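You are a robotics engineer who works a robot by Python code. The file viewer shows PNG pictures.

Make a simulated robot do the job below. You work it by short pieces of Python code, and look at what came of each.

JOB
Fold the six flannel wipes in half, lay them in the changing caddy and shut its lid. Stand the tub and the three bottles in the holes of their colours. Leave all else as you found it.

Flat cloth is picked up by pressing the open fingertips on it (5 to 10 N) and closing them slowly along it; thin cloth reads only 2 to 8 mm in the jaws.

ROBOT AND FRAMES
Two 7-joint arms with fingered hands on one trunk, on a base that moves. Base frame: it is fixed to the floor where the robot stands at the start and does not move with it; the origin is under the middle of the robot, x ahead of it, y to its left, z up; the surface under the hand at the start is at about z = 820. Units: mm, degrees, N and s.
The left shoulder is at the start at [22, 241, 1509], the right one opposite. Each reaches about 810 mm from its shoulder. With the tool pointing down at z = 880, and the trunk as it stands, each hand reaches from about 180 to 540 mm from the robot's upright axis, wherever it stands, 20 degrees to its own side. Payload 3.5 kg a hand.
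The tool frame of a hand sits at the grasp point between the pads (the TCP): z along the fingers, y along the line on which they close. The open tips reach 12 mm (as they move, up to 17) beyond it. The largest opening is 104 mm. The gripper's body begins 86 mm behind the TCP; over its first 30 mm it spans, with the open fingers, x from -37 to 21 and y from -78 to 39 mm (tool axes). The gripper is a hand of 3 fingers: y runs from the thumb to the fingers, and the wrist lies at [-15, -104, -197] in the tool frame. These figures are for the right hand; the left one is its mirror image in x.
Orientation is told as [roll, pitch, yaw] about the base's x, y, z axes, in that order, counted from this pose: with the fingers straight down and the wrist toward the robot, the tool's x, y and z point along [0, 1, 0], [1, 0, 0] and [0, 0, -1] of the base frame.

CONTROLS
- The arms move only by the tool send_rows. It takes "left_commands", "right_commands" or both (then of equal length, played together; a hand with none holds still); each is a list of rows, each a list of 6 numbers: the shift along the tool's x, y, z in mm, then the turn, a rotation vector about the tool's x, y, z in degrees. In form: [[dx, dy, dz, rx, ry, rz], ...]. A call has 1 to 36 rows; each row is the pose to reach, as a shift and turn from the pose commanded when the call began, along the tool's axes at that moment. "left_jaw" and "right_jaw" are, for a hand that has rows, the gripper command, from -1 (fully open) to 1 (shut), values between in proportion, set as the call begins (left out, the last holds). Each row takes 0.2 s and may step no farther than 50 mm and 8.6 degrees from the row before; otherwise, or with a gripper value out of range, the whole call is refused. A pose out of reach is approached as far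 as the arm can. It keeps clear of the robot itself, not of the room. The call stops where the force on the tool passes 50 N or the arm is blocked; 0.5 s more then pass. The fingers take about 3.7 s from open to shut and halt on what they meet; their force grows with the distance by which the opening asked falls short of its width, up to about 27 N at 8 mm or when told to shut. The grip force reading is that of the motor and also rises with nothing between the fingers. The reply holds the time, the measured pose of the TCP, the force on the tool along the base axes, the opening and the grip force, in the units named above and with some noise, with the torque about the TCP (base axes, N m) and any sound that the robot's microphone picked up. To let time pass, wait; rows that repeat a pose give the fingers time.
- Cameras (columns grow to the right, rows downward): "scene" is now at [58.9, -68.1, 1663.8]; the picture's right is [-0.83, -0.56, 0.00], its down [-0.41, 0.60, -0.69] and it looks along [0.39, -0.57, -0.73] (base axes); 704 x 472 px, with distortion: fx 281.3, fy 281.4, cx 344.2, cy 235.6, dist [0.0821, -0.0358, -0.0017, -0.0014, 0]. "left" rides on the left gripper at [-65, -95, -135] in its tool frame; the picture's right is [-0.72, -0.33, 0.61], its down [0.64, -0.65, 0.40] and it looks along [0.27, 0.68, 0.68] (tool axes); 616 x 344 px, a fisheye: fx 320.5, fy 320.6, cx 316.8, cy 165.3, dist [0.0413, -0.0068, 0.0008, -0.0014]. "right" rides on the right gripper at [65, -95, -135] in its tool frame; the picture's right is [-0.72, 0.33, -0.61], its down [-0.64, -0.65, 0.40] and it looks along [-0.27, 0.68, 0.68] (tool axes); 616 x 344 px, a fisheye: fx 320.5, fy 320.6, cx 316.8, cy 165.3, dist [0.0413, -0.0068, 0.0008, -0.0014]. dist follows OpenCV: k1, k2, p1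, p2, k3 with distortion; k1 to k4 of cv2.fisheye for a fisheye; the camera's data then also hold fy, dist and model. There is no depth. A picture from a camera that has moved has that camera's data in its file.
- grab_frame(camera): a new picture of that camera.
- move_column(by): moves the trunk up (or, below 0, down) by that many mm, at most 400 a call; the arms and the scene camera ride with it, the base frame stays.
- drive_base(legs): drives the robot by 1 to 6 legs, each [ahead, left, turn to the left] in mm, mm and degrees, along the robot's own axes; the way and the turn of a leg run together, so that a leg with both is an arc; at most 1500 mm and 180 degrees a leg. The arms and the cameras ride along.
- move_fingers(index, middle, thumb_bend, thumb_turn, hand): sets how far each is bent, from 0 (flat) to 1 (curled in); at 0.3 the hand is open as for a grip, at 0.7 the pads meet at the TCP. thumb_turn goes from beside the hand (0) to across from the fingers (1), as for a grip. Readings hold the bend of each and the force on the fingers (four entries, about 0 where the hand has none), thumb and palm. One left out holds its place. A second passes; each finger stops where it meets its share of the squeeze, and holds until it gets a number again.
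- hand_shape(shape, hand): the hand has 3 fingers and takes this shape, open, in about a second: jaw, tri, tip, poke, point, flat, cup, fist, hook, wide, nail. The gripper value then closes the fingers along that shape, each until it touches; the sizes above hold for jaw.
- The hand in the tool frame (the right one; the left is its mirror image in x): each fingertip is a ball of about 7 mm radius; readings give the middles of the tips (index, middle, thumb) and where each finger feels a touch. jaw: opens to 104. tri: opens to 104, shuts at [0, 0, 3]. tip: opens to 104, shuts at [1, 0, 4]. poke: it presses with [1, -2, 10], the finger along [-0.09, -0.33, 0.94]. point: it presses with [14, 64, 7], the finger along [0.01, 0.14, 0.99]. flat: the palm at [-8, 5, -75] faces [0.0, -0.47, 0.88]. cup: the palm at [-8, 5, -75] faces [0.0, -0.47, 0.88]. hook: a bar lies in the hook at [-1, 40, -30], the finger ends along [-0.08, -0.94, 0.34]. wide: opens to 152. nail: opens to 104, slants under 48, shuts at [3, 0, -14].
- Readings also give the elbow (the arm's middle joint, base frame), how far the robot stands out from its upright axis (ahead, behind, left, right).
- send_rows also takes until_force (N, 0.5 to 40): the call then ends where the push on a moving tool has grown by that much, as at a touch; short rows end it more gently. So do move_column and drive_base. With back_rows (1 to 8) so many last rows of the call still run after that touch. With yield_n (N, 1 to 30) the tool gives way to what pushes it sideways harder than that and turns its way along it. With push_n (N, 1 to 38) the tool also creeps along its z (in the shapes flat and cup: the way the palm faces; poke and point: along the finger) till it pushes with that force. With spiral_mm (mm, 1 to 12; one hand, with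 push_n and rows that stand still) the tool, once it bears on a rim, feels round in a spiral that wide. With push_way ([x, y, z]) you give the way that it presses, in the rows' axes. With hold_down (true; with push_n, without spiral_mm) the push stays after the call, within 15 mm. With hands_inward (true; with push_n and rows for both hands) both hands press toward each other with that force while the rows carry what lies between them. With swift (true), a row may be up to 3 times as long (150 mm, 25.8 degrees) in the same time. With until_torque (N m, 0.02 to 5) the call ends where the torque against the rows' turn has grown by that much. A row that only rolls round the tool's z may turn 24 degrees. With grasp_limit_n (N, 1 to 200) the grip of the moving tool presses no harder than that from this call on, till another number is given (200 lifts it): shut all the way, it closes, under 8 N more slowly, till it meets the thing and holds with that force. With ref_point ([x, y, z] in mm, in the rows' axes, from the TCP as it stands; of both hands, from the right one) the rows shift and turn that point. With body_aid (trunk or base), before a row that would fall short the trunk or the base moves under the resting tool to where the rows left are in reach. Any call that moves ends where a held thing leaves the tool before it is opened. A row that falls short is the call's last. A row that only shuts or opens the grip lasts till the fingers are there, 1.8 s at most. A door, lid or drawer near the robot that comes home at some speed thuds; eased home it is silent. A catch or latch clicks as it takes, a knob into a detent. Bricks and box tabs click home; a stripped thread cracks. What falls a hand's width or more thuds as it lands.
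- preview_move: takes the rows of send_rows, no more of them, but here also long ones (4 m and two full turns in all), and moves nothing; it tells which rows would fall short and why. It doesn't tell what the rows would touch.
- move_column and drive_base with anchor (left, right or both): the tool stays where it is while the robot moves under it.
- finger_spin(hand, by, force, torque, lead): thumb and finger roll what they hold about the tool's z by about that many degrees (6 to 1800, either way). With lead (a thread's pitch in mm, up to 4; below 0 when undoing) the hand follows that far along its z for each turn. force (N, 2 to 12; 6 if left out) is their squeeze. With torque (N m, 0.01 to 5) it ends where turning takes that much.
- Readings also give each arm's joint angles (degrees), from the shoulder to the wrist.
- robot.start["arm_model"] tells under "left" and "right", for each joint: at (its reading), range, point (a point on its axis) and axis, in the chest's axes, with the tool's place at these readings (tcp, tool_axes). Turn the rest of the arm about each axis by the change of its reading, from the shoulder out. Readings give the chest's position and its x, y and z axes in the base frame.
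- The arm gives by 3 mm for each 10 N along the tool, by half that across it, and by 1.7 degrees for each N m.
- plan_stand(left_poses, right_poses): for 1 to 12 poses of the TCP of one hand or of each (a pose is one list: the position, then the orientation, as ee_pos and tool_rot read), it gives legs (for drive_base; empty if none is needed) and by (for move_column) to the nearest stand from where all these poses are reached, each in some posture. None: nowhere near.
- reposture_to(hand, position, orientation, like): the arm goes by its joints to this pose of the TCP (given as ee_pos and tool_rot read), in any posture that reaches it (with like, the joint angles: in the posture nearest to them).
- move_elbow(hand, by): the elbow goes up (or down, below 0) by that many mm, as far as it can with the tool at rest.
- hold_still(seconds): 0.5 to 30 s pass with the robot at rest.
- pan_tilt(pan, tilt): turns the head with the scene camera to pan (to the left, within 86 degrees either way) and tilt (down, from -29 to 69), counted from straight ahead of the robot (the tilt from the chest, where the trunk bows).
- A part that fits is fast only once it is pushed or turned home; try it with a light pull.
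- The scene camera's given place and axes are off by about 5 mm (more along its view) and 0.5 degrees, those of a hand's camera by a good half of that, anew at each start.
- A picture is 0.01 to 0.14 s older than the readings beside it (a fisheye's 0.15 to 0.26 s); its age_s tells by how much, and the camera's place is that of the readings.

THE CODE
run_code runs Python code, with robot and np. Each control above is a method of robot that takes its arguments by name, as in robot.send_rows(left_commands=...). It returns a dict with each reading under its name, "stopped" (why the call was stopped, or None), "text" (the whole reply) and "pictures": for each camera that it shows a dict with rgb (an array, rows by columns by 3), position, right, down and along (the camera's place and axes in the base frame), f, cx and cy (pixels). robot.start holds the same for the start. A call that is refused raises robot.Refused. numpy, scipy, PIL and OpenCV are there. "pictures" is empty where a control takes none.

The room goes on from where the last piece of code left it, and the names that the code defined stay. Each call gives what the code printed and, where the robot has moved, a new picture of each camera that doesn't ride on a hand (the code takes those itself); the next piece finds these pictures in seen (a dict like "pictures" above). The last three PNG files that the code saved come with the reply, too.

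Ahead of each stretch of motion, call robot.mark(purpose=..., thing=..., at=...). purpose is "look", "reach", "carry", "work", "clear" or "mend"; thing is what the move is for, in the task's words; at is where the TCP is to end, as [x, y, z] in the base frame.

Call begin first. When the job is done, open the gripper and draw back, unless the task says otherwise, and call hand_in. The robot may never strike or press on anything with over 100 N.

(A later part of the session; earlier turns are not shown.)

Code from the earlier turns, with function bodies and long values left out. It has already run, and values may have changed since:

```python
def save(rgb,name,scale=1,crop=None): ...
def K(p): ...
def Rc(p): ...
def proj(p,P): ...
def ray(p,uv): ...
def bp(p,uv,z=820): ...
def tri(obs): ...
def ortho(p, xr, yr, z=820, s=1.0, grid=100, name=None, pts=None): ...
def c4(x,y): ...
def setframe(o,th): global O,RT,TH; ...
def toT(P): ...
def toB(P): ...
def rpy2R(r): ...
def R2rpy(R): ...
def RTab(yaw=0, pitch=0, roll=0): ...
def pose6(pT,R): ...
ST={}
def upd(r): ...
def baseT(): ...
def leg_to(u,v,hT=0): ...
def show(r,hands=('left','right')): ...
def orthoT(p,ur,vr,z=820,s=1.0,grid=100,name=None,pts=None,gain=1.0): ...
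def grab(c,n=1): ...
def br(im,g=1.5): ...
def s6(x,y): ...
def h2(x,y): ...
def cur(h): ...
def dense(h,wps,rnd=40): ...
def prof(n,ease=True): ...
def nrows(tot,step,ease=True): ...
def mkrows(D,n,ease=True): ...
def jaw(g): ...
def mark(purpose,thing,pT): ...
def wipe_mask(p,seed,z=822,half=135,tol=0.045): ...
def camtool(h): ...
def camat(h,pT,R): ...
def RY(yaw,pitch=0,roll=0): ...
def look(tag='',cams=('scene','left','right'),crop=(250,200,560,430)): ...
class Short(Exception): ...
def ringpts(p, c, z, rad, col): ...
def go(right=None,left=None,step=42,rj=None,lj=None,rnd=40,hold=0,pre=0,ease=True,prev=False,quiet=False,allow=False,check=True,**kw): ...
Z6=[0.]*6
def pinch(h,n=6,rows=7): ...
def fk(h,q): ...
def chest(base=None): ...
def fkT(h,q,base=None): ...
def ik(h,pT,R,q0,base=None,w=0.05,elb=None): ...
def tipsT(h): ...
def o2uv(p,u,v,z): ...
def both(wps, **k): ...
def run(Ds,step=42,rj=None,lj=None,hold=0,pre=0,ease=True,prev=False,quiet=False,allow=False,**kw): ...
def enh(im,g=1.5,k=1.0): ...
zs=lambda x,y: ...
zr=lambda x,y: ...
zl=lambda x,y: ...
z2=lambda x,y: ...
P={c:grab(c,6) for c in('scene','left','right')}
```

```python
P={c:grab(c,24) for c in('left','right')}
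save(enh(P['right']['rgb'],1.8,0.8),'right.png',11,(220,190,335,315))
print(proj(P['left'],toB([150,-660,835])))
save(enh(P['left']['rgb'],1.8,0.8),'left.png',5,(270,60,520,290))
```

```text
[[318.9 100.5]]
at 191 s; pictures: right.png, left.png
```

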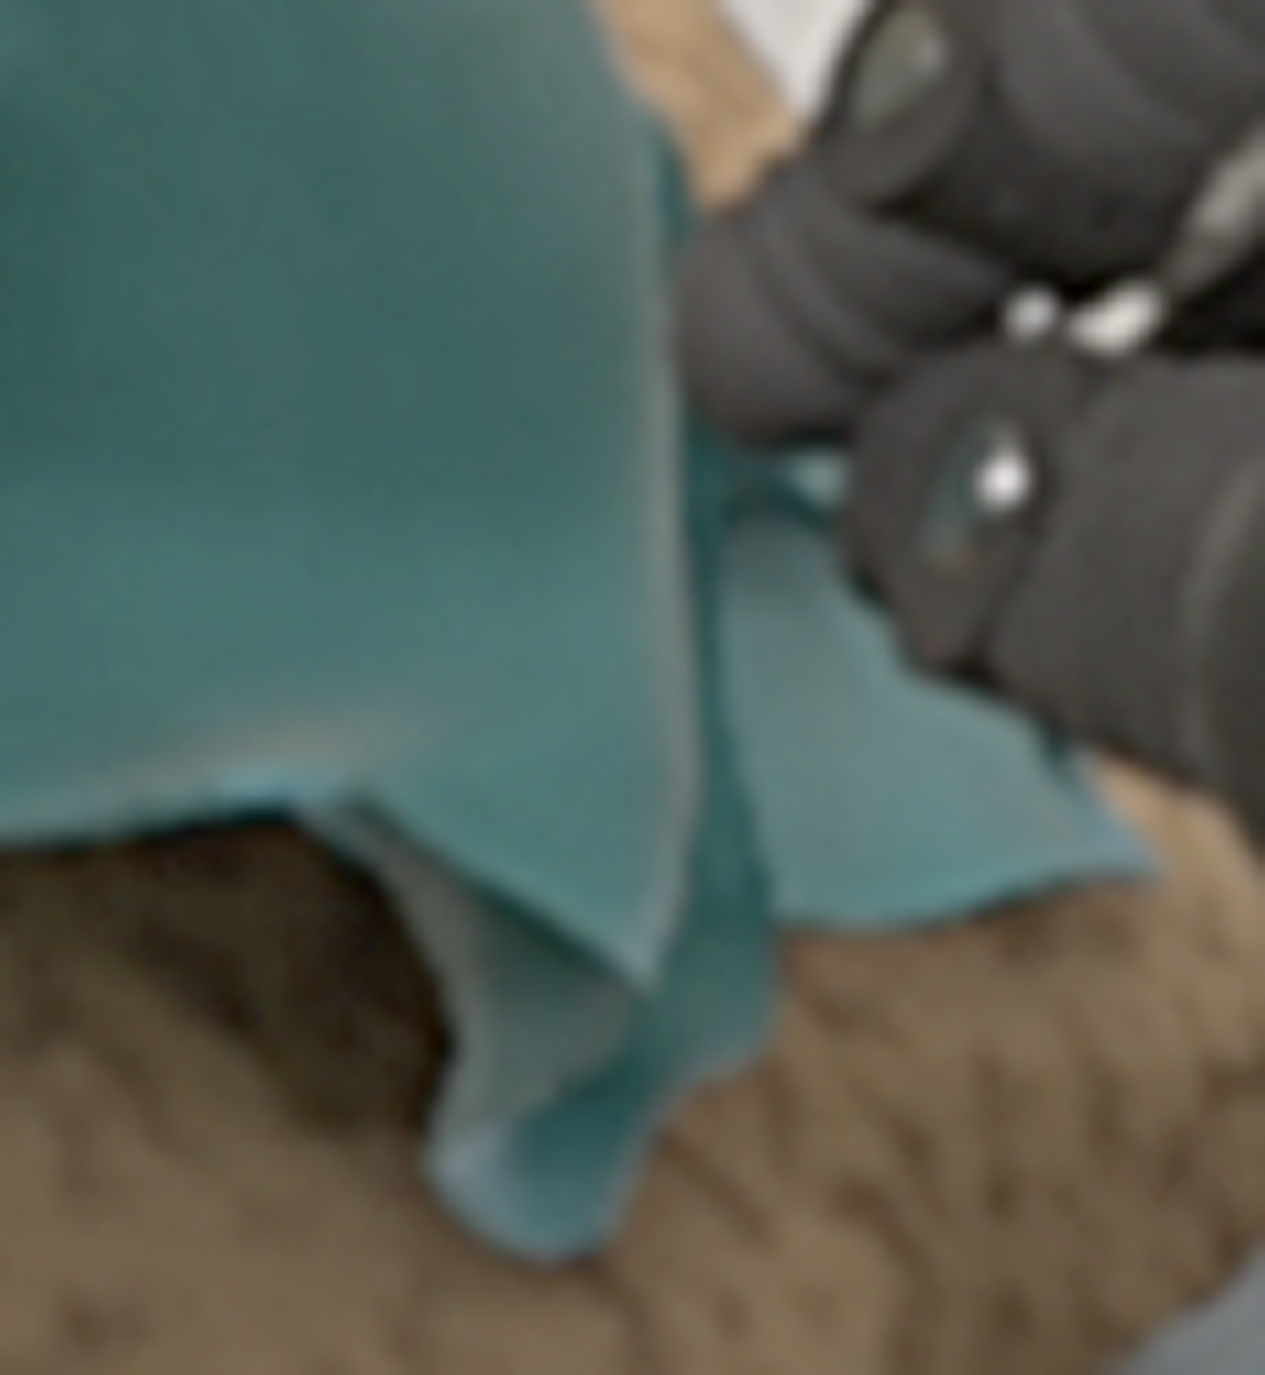

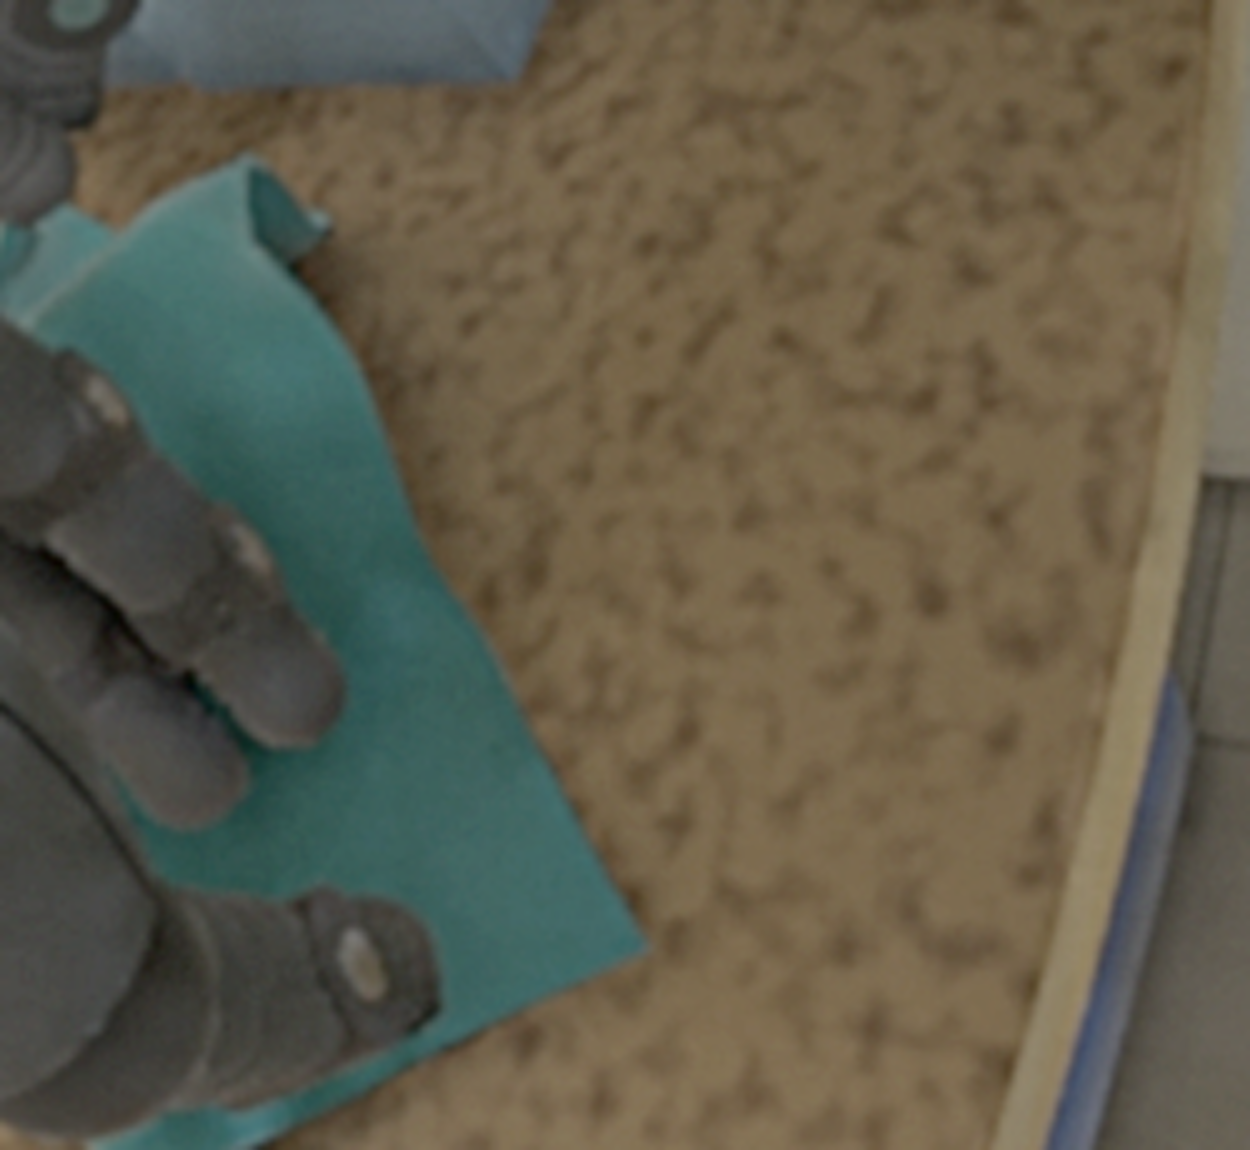

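```python
def pinch(h,n=6,rows=6):
    hs=[h] if isinstance(h,str) else list(h)
    for k in range(3):
        r=robot.send_rows(**{x+'_commands':[Z6]*(3 if k==0 else 2) for x in hs},push_n=n);upd(r)
        f=[ST[x+'_wrist_force'][2] for x in hs]
        if 'out of reach' in r['text']: print(r['text'][:300]);raise Short('press out of reach')
        if min(f)>3.5: break
    else: raise Short('no press '+str(f))
    print('pressed at',[round(cur(x)[0][2],1) for x in hs],f,'tries',k+1)
    r=robot.send_rows(**{x+'_commands':[Z6]*rows for x in hs},**{x+'_jaw':1 for x in hs},push_n=n);show(r,hs)
    for x in hs: print('  tips',ST[x+'_fingertips'])
    return r
r=go(left=[([78,-574,835],RY(-40,0))],right=[([120,-668,910],RY(20,-15))],rj=jaw(26),step=16)
pinch('left',7,6)
r=go(left=[([68,-555,850],RY(-48,0)),([32,-492,852],RY(-72,0))],right=[([85,-665,895],RY(20,-5))],step=20,rnd=12)
P={c:grab(c,8) for c in('scene','left','right')}
orthoT(P['scene'],(-20,260),(-700,-420),828,3.6,grid=50,gain=1.6,name='s.png')
save(enh(P['right']['rgb'],1.6,0.5),'right.png',3.5,(0,20,380,344))
```

```text
t 192.7 stopped None base [-339.2 -412.9  -24.5] chest z 1320.1 out [570.0, 240.0, 380.0, 430.0]
  right T [ 119.5 -667.9  910. ] rpyT [ -0.1 -15.   20.3] F [-0.1 -0.3 -0.6] gap 25.2 grip 0.0 elbowT [-278. -831. 1112.]
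  left T [  77.8 -574.1  835.1] rpyT [  0.3  -0.1 -40. ] F [-0.5  0.2  0.8] gap 21.6 grip 0.0 elbowT [ -22.6 -221.  1078. ]
pressed at [np.float64(832.3)] [9.1] tries 1
t 196.6 stopped None base [-339.2 -412.9  -24.5] chest z 1320.1 out [570.0, 240.0, 380.0, 430.0]
  left T [  80.2 -573.9  831. ] rpyT [  0.1  -0.4 -39.9] F [2.4 1.  6.1] gap 0.0 grip 26.8 elbowT [ -23.5 -221.3 1077. ]
  > left_mean force: [0.42, 0.83, 7.09]
  > right_mean force: [-0.18, -0.16, -0.38]
  tips [[-7.3, 3.9, 2.8], [11.7, -5.8, 2.5], [0.4, 0.7, -1.4]]
t 197.7 stopped stopped in row 4 (left hand): the held thing left the tool; the commanded pose is now the measured one base [-339.2 -412.9  -24.5] chest z 1320.1 out [560.0, 240.0, 410.0, 430.0]
  right T [ 108.6 -667.   905. ] rpyT [ -0.2 -12.1  20. ] F [-0.1 -0.1 -0.1] gap 24.8 grip 0.1 elbowT [-279.9 -831.7 1111. ]
  left T [  63.  -549.7  847. ] rpyT [ -0.1   0.1 -50.3] F [-0.2 -0.2  0.3] gap 0.0 grip 26.8 elbowT [ -11.2 -183.9 1088. ]
time: 197.7
left_ee_pos: [306.8, -799.2, 847.0]
left_tool_rot: [-0.1, 0.1, -67.8]
left_wrist_force: [-0.2, -0.1, 0.3]
left_moment: [0.06, 0.0, 0.0]
left_finger_gap: 0.0
left_grip_force: 26.8
left_shape: jaw
left_bend: [0.71, 0.73, 0.72, 1.0]
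left_finger forces: [0.0, 0.0, 0.0, 0.1, 0.0, 0.1]
left_fingertips: [[-7.8, 4.7, 3.0], [10.4, -5.7, 2.0], [-0.4, 1.6, -0.9]]
left_joint angles: [37.1, 25.4, -72.5, 97.0, 13.3, -58.4, 48.2]
left_elbow: [346.0, -428.0, 1088.0]
right_ee_pos: [315.0, -924.8, 905
Traceback (most recent call last):
  File "code64", line 16, in <module>
    r=go(left=[([68,-555,850],RY(-48,0)),([32,-492,852],RY(-72,0))],right=[([85,-665,895],RY(20,-5))],step=20,rnd=12)
  File "code16", line 18, in go
    print(r['text'][:500]); raise Short('move ended short')
                            ^^^^^^^^^^^^^^^^^^^^^^^^^^^^^^^
Short: move ended short
at 198 s; pictures: scene
```

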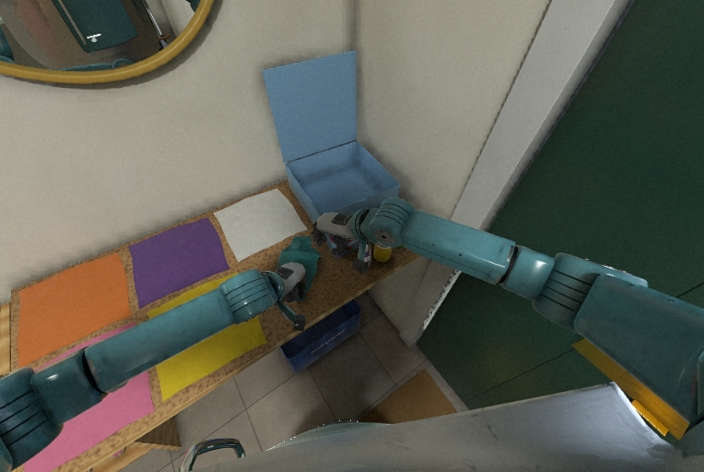

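```python
P={c:grab(c,10) for c in('scene','left','right')}
save(enh(P['right']['rgb'],1.6,0.5),'right.png',3.5,(0,20,380,344))
save(enh(P['left']['rgb'],1.6,0.5),'left.png',4,(230,50,520,344))
print(ST['left_bend'],ST['left_fingertips'])
```

```text
[0.71, 0.73, 0.72, 1.0] [[-7.8, 4.7, 3.0], [10.4, -5.7, 2.0], [-0.4, 1.6, -0.9]]
at 198 s; pictures: right.png, left.png
```

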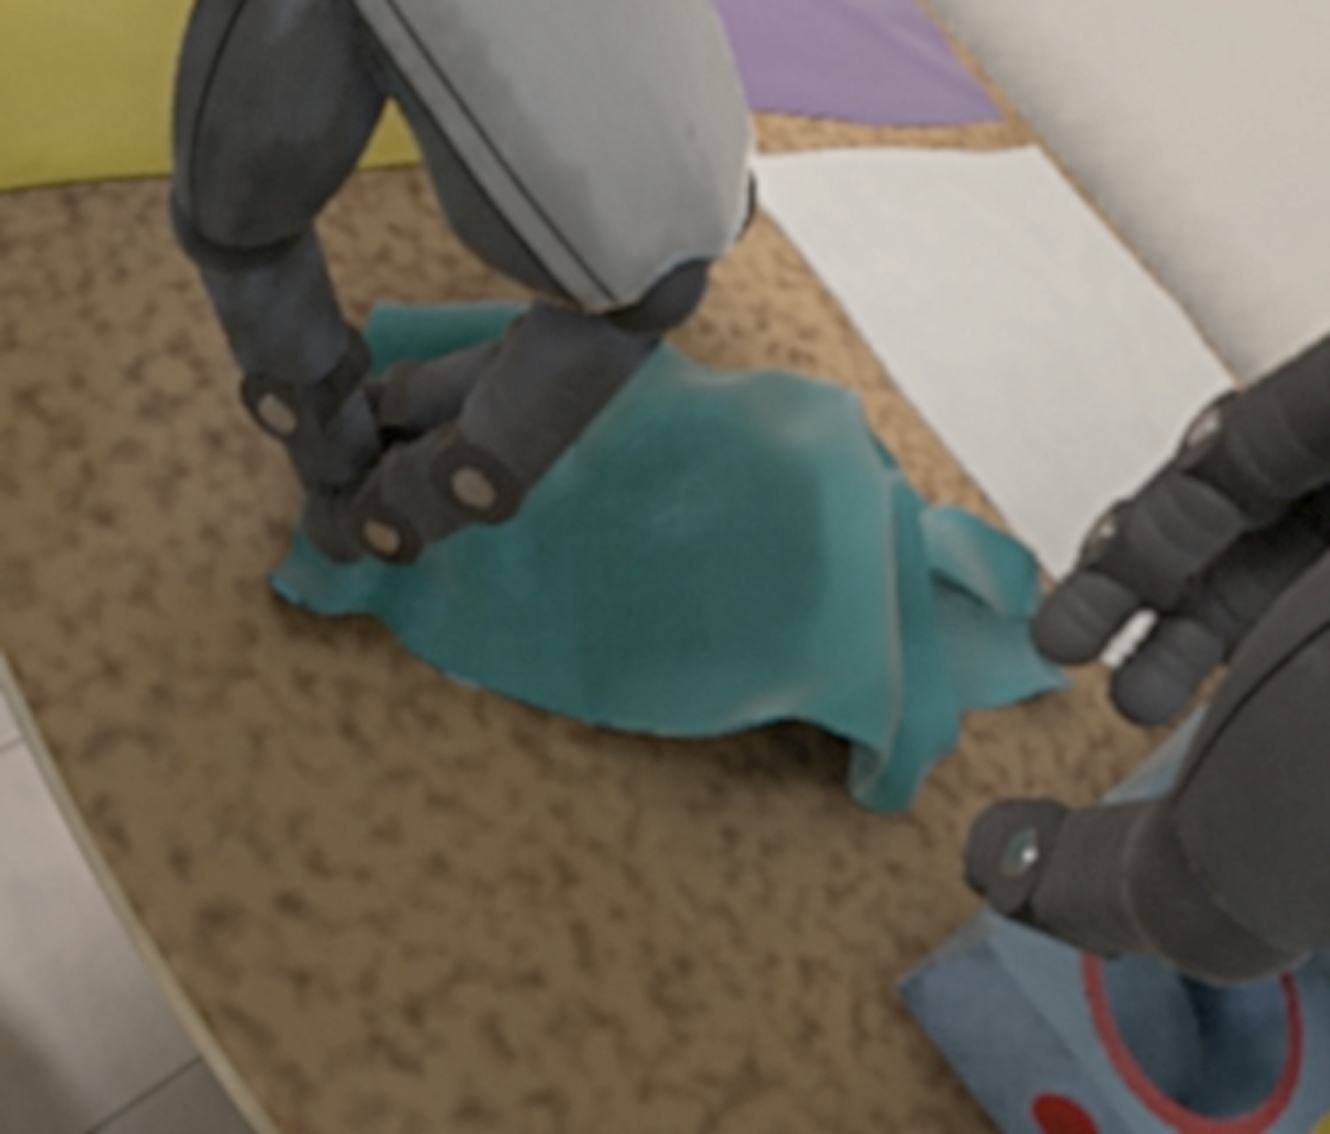

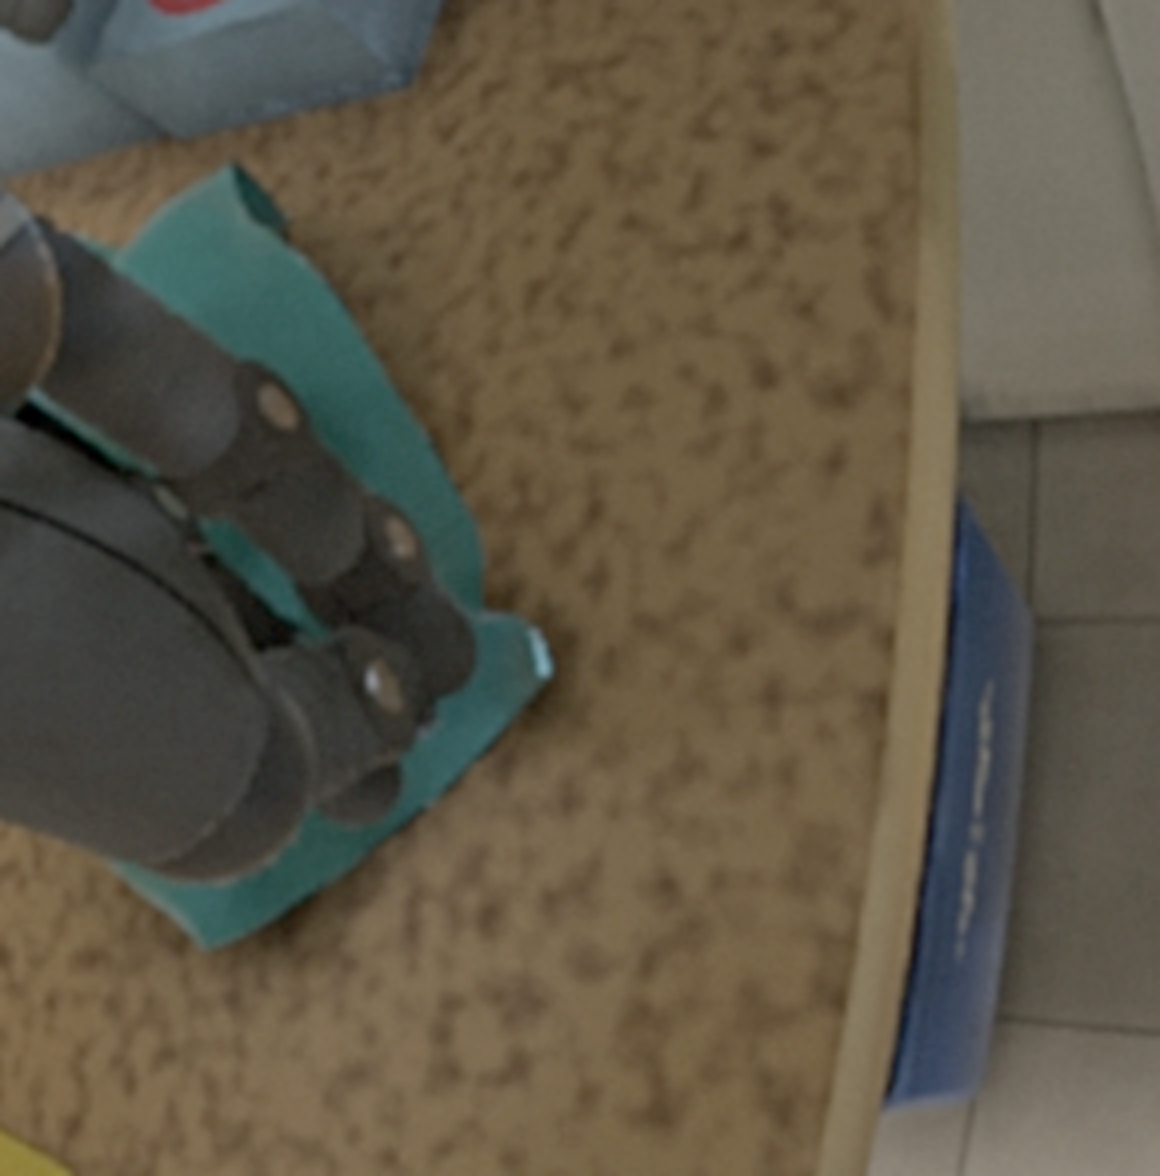

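```python
X,e=tri([(P['right'],(275/3.5,20+585/3.5)),(P['left'],(230+550/4,50+670/4))]);print(toT(X),e)
r=go(left=[([32,-492,852],RY(-72,0))],right=[([85,-665,895],RY(20,-5))],step=20,allow=True)
P={c:grab(c,8) for c in('scene','left','right')}
orthoT(P['scene'],(-20,260),(-700,-420),828,3.6,grid=50,gain=1.6,name='s.png')
save(enh(P['right']['rgb'],1.6,0.5),'right.png',3.5,(0,20,380,344))
```

```text
[  49.8 -562.   823.8] [2.5, 2.5]
t 199.8 stopped None base [-339.2 -412.9  -24.5] chest z 1320.1 out [540.0, 240.0, 480.0, 430.0]
  right T [  85.  -665.2  895.1] rpyT [ 0.1 -4.9 20. ] F [ 0.3 -0.1  0.1] gap 24.8 grip 0.2 elbowT [-278.3 -833.3 1113. ]
  left T [  32. -492.  852.] rpyT [  0.1   0.2 -71.7] F [-0.8 -0.5  0.7] gap 0.0 grip 2.9 elbowT [   6.  -118.7 1122. ]
at 200 s; pictures: scene, s.png, right.png
```

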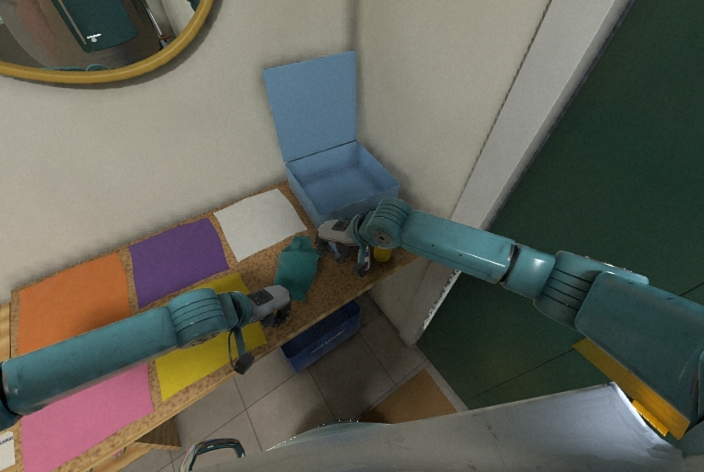

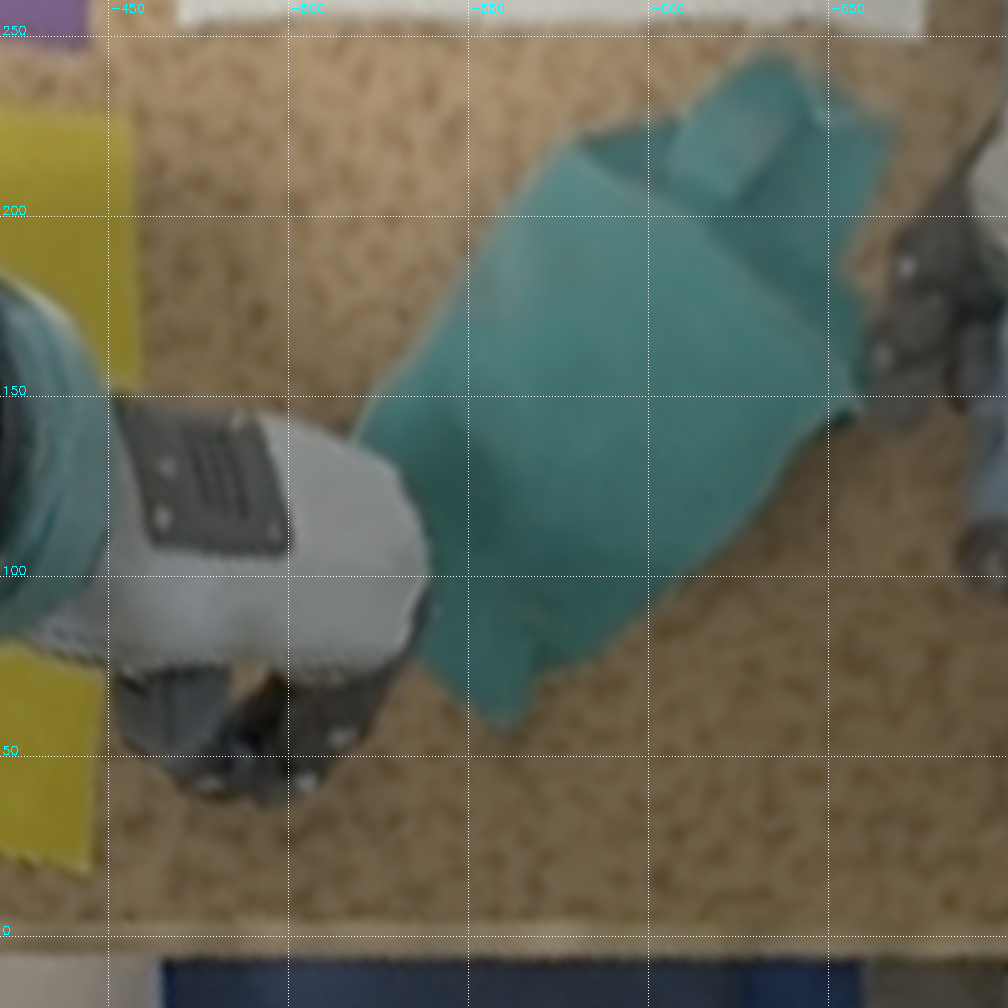

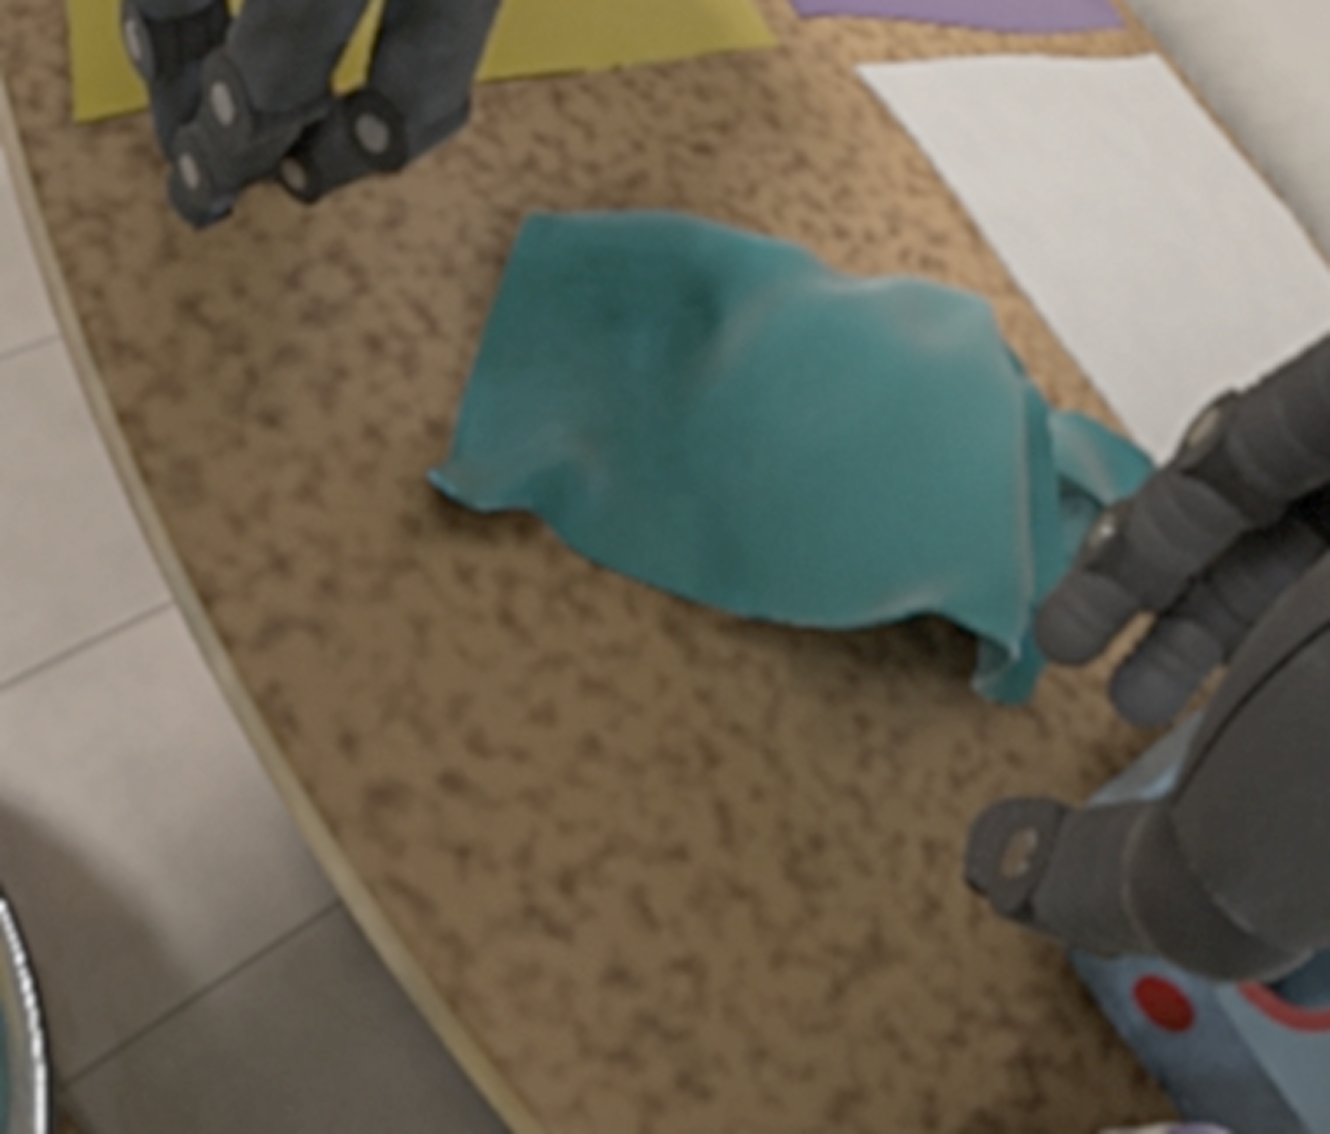

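```python
def pinch(h,n=6,rows=8,lim=12):
    hs=[h] if isinstance(h,str) else list(h)
    for k in range(3):
        r=robot.send_rows(**{x+'_commands':[Z6]*(3 if k==0 else 2) for x in hs},push_n=n);upd(r)
        f=[ST[x+'_wrist_force'][2] for x in hs]
        if 'out of reach' in r['text']: print(r['text'][:300]);raise Short('press out of reach')
        if min(f)>3.5: break
    else: raise Short('no press '+str(f))
    print('pressed at',[round(float(cur(x)[0][2]),1) for x in hs],f,'tries',k+1)
    r=robot.send_rows(**{x+'_commands':[Z6]*rows for x in hs},**{x+'_jaw':1 for x in hs},push_n=n,grasp_limit_n=lim);show(r,hs)
    for x in hs: print('  tips',ST[x+'_fingertips'],ST[x+'_bend'])
    return r
r=go(left=[([70,-550,866],RY(-35,0)),([82,-573,856],RY(-28,0)),([82,-573,836],RY(-28,0))],right=[([120,-672,912],RY(20,-15))],lj=jaw(34),step=30,rnd=10)
pinch('left',6,9,12)
P={c:grab(c,8) for c in('left','right')}
save(enh(P['right']['rgb'],1.6,0.5),'right.png',5,(0,60,280,280))
save(enh(P['left']['rgb'],1.6,0.5),'left.png',5,(230,130,460,344))
```

```text
t 203.1 stopped None base [-339.2 -412.9  -24.5] chest z 1319.9 out [580.0, 240.0, 360.0, 430.0]
  right T [ 119.6 -671.5  912.4] rpyT [ -0.2 -15.2  20. ] F [-0.  -0.2 -0.6] gap 24.8 grip 0.0 elbowT [-279.6 -832.6 1112. ]
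  left T [  81.7 -573.6  836.3] rpyT [ -0.2   0.  -28.3] F [-1.1  0.1  0.5] gap 32.8 grip 0.2 elbowT [ -36.1 -234.6 1068. ]
pressed at [832.4] [4.2] tries 1
t 208.4 stopped None base [-339.3 -413.   -24.5] chest z 1319.9 out [580.0, 240.0, 360.0, 430.0]
  left T [  81.7 -574.   832.7] rpyT [ -0.3  -0.2 -28.3] F [-0.3 -1.   4.6] gap 0.0 grip 12.0 elbowT [ -38.3 -234.4 1067. ]
  > left_mean force: [-0.09, 0.11, 5.77]
  > right_mean force: [-0.32, -0.28, -0.48]
  tips [[-6.5, 9.2, 3.5], [11.2, 4.6, 2.7], [-0.6, -4.5, 2.4]] [0.68, 0.71, 0.7, 1.0]
at 208 s; pictures: scene, right.png, left.png
```

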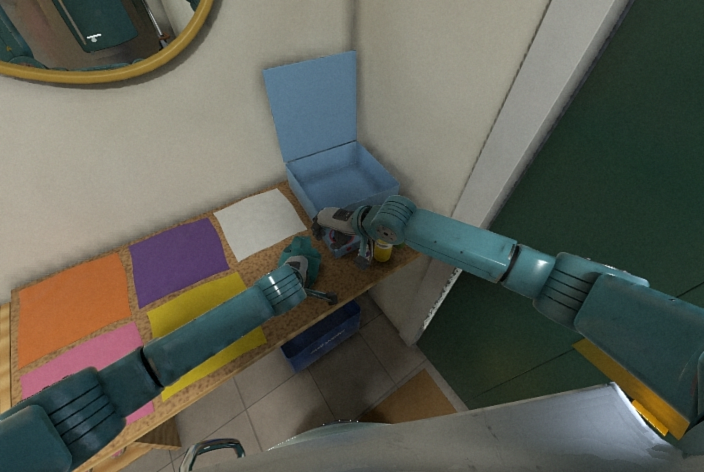

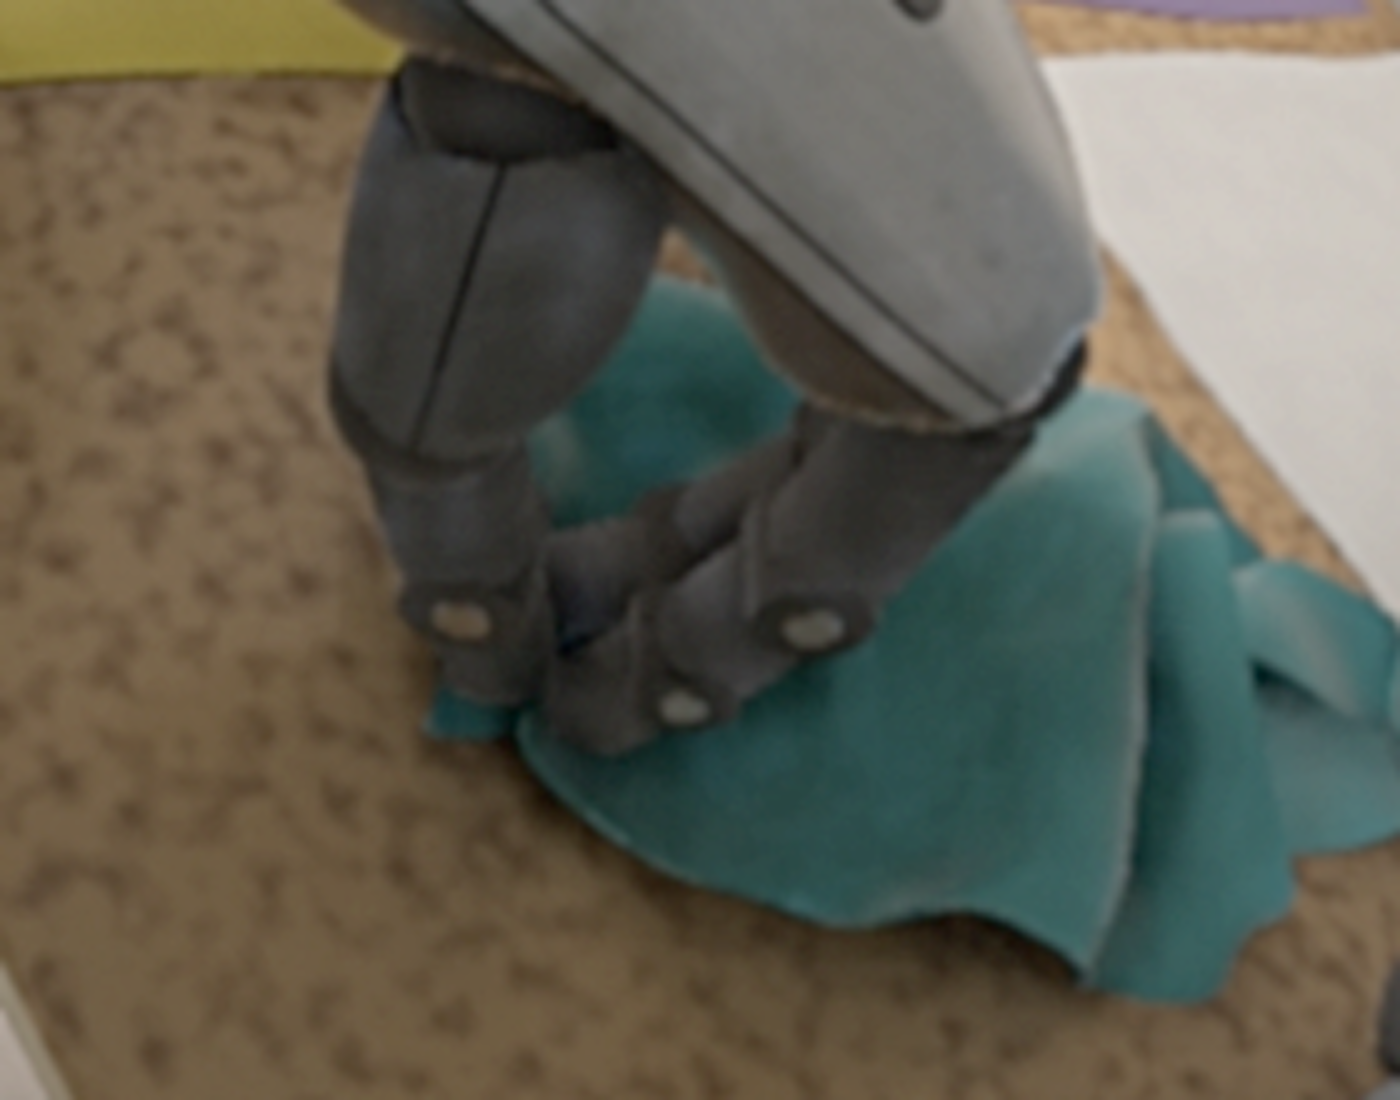

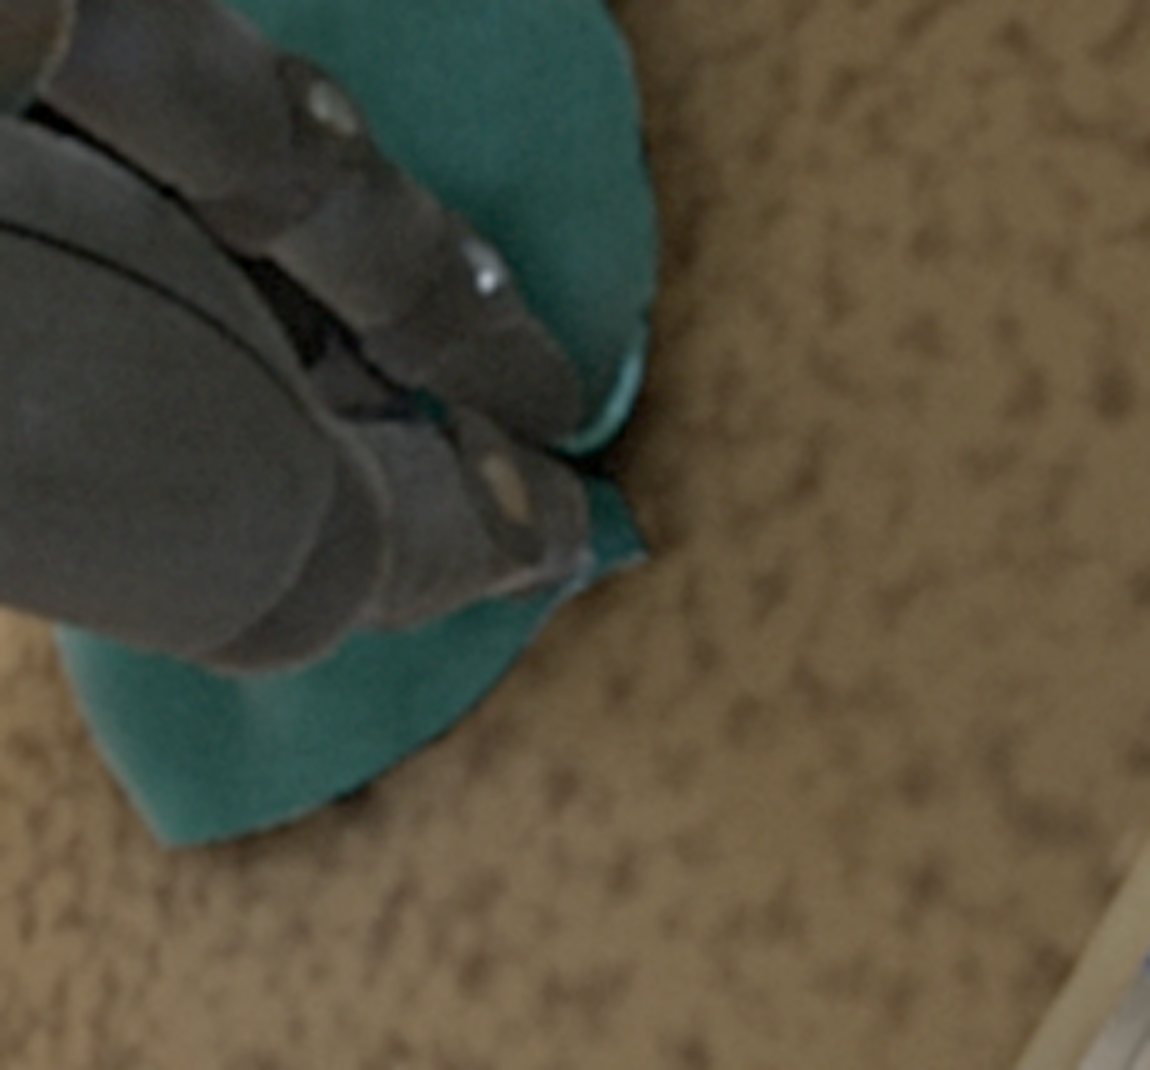

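```python
r=go(left=[([72,-560,850],RY(-34,0)),([34,-492,852],RY(-65,0))],right=[([85,-665,895],RY(20,-5))],step=24,rnd=12,allow=True)
P={c:grab(c,8) for c in('scene','left','right')}
orthoT(P['scene'],(-20,260),(-700,-420),828,3.6,grid=50,gain=1.6,name='s.png')
save(enh(P['right']['rgb'],1.6,0.5),'right.png',3.5,(0,20,380,344))
```

```text
t 210.9 stopped None base [-339.3 -413.   -24.5] chest z 1319.9 out [540.0, 240.0, 470.0, 430.0]
  right T [  84.8 -664.9  895.3] rpyT [ 0.2 -4.8 19.9] F [ 0.1  0.1 -0.1] gap 24.8 grip 0.1 elbowT [-278.6 -832.3 1112. ]
  left T [  33.8 -491.8  849.5] rpyT [  0.1   0.1 -64.7] F [-0.5 -0.4  0.7] gap 0.0 grip 11.7 elbowT [  -7.6 -118.8 1109. ]
at 212 s; pictures: scene, s.png, right.png
```

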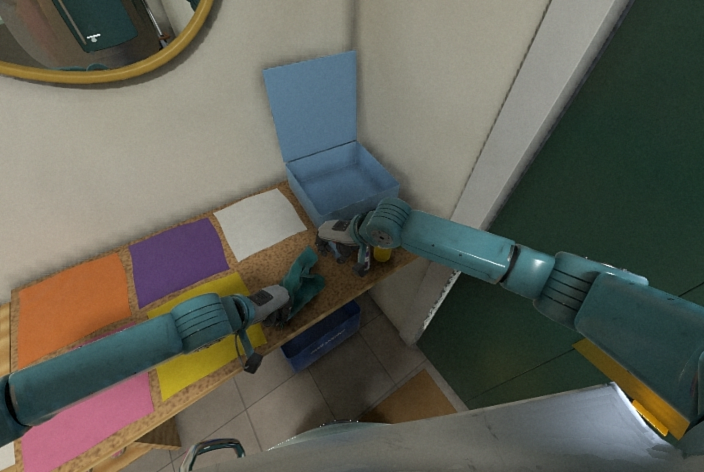

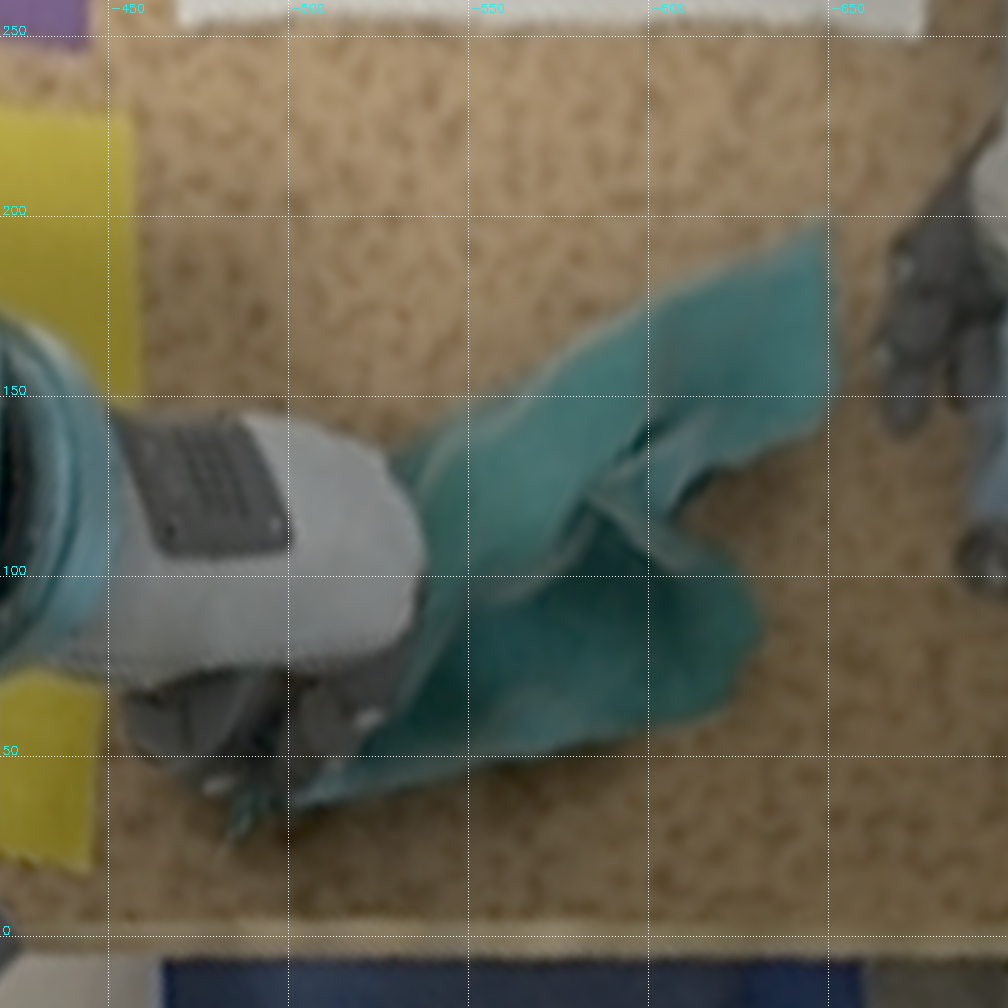

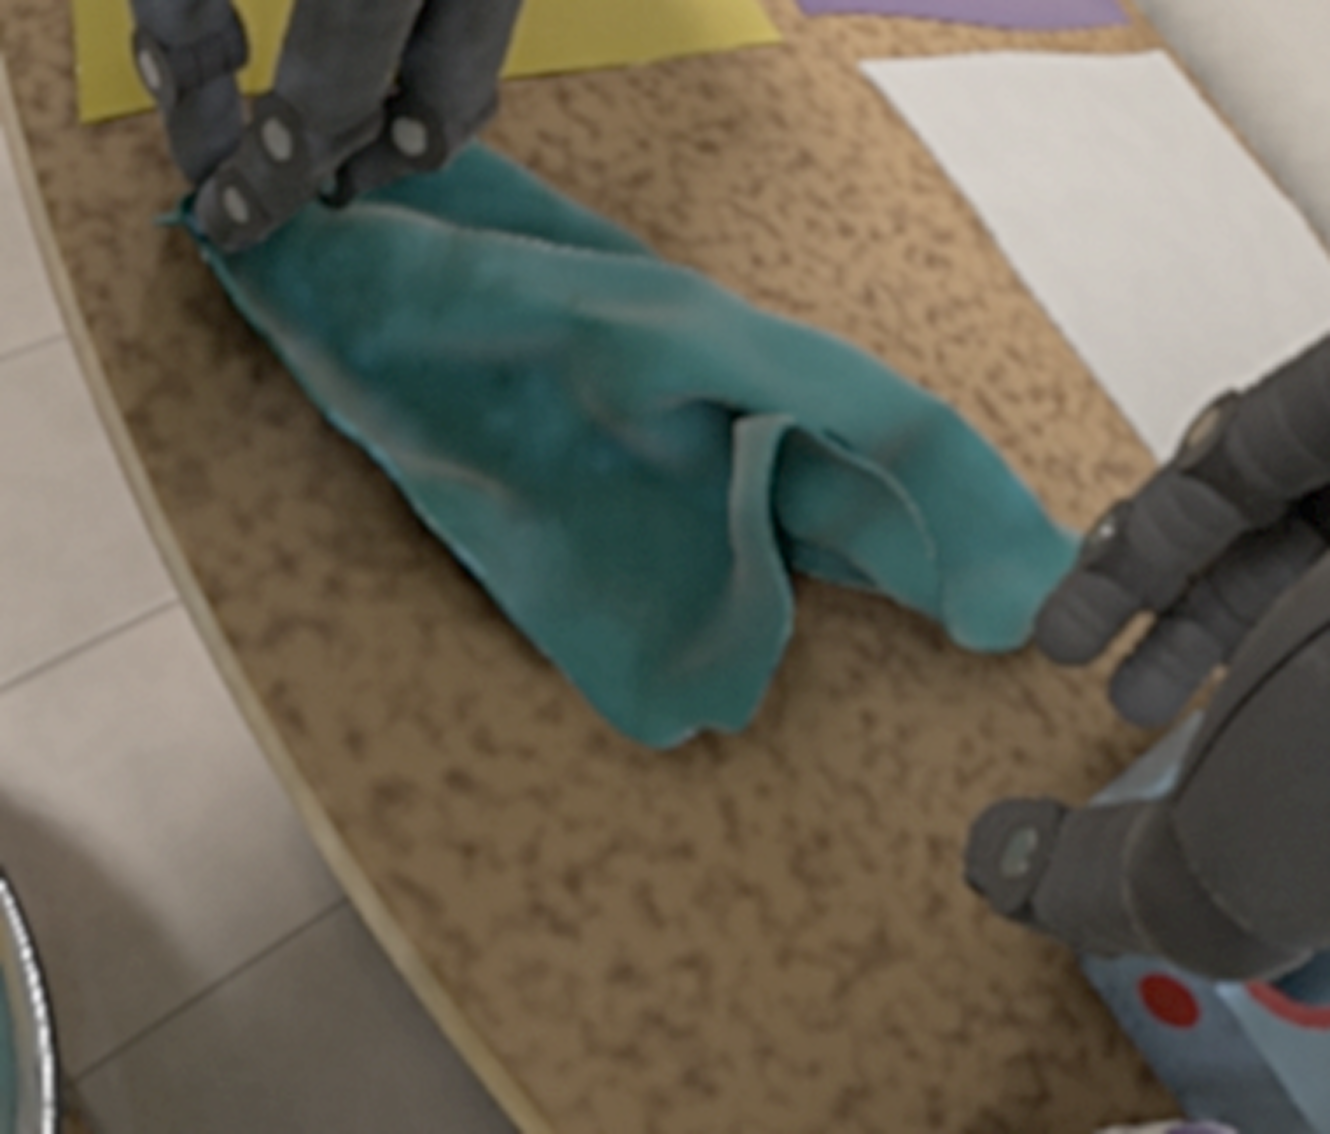

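```python
z3=lambda x,y:((x+.5)/3.5-.5,20+(y+.5)/3.5-.5)
for px in[(655,748),(742,728),(795,600),(540,640),(790,570)]: print(px,toT(bp(P['right'],z3(*px),825)[0]))
orthoT(P['right'],(-20,220),(-700,-450),825,3.6,grid=50,gain=1.6,name='s.png')
```

```text
(655, 748) [  58.5 -626.3  825. ]
(742, 728) [  76.8 -632.4  825. ]
(795, 600) [ 105.6 -616.2  825. ]
(540, 640) [  51.  -597.8  825. ]
(790, 570) [ 109.1 -610.   825. ]
at 212 s; pictures: s.png
```

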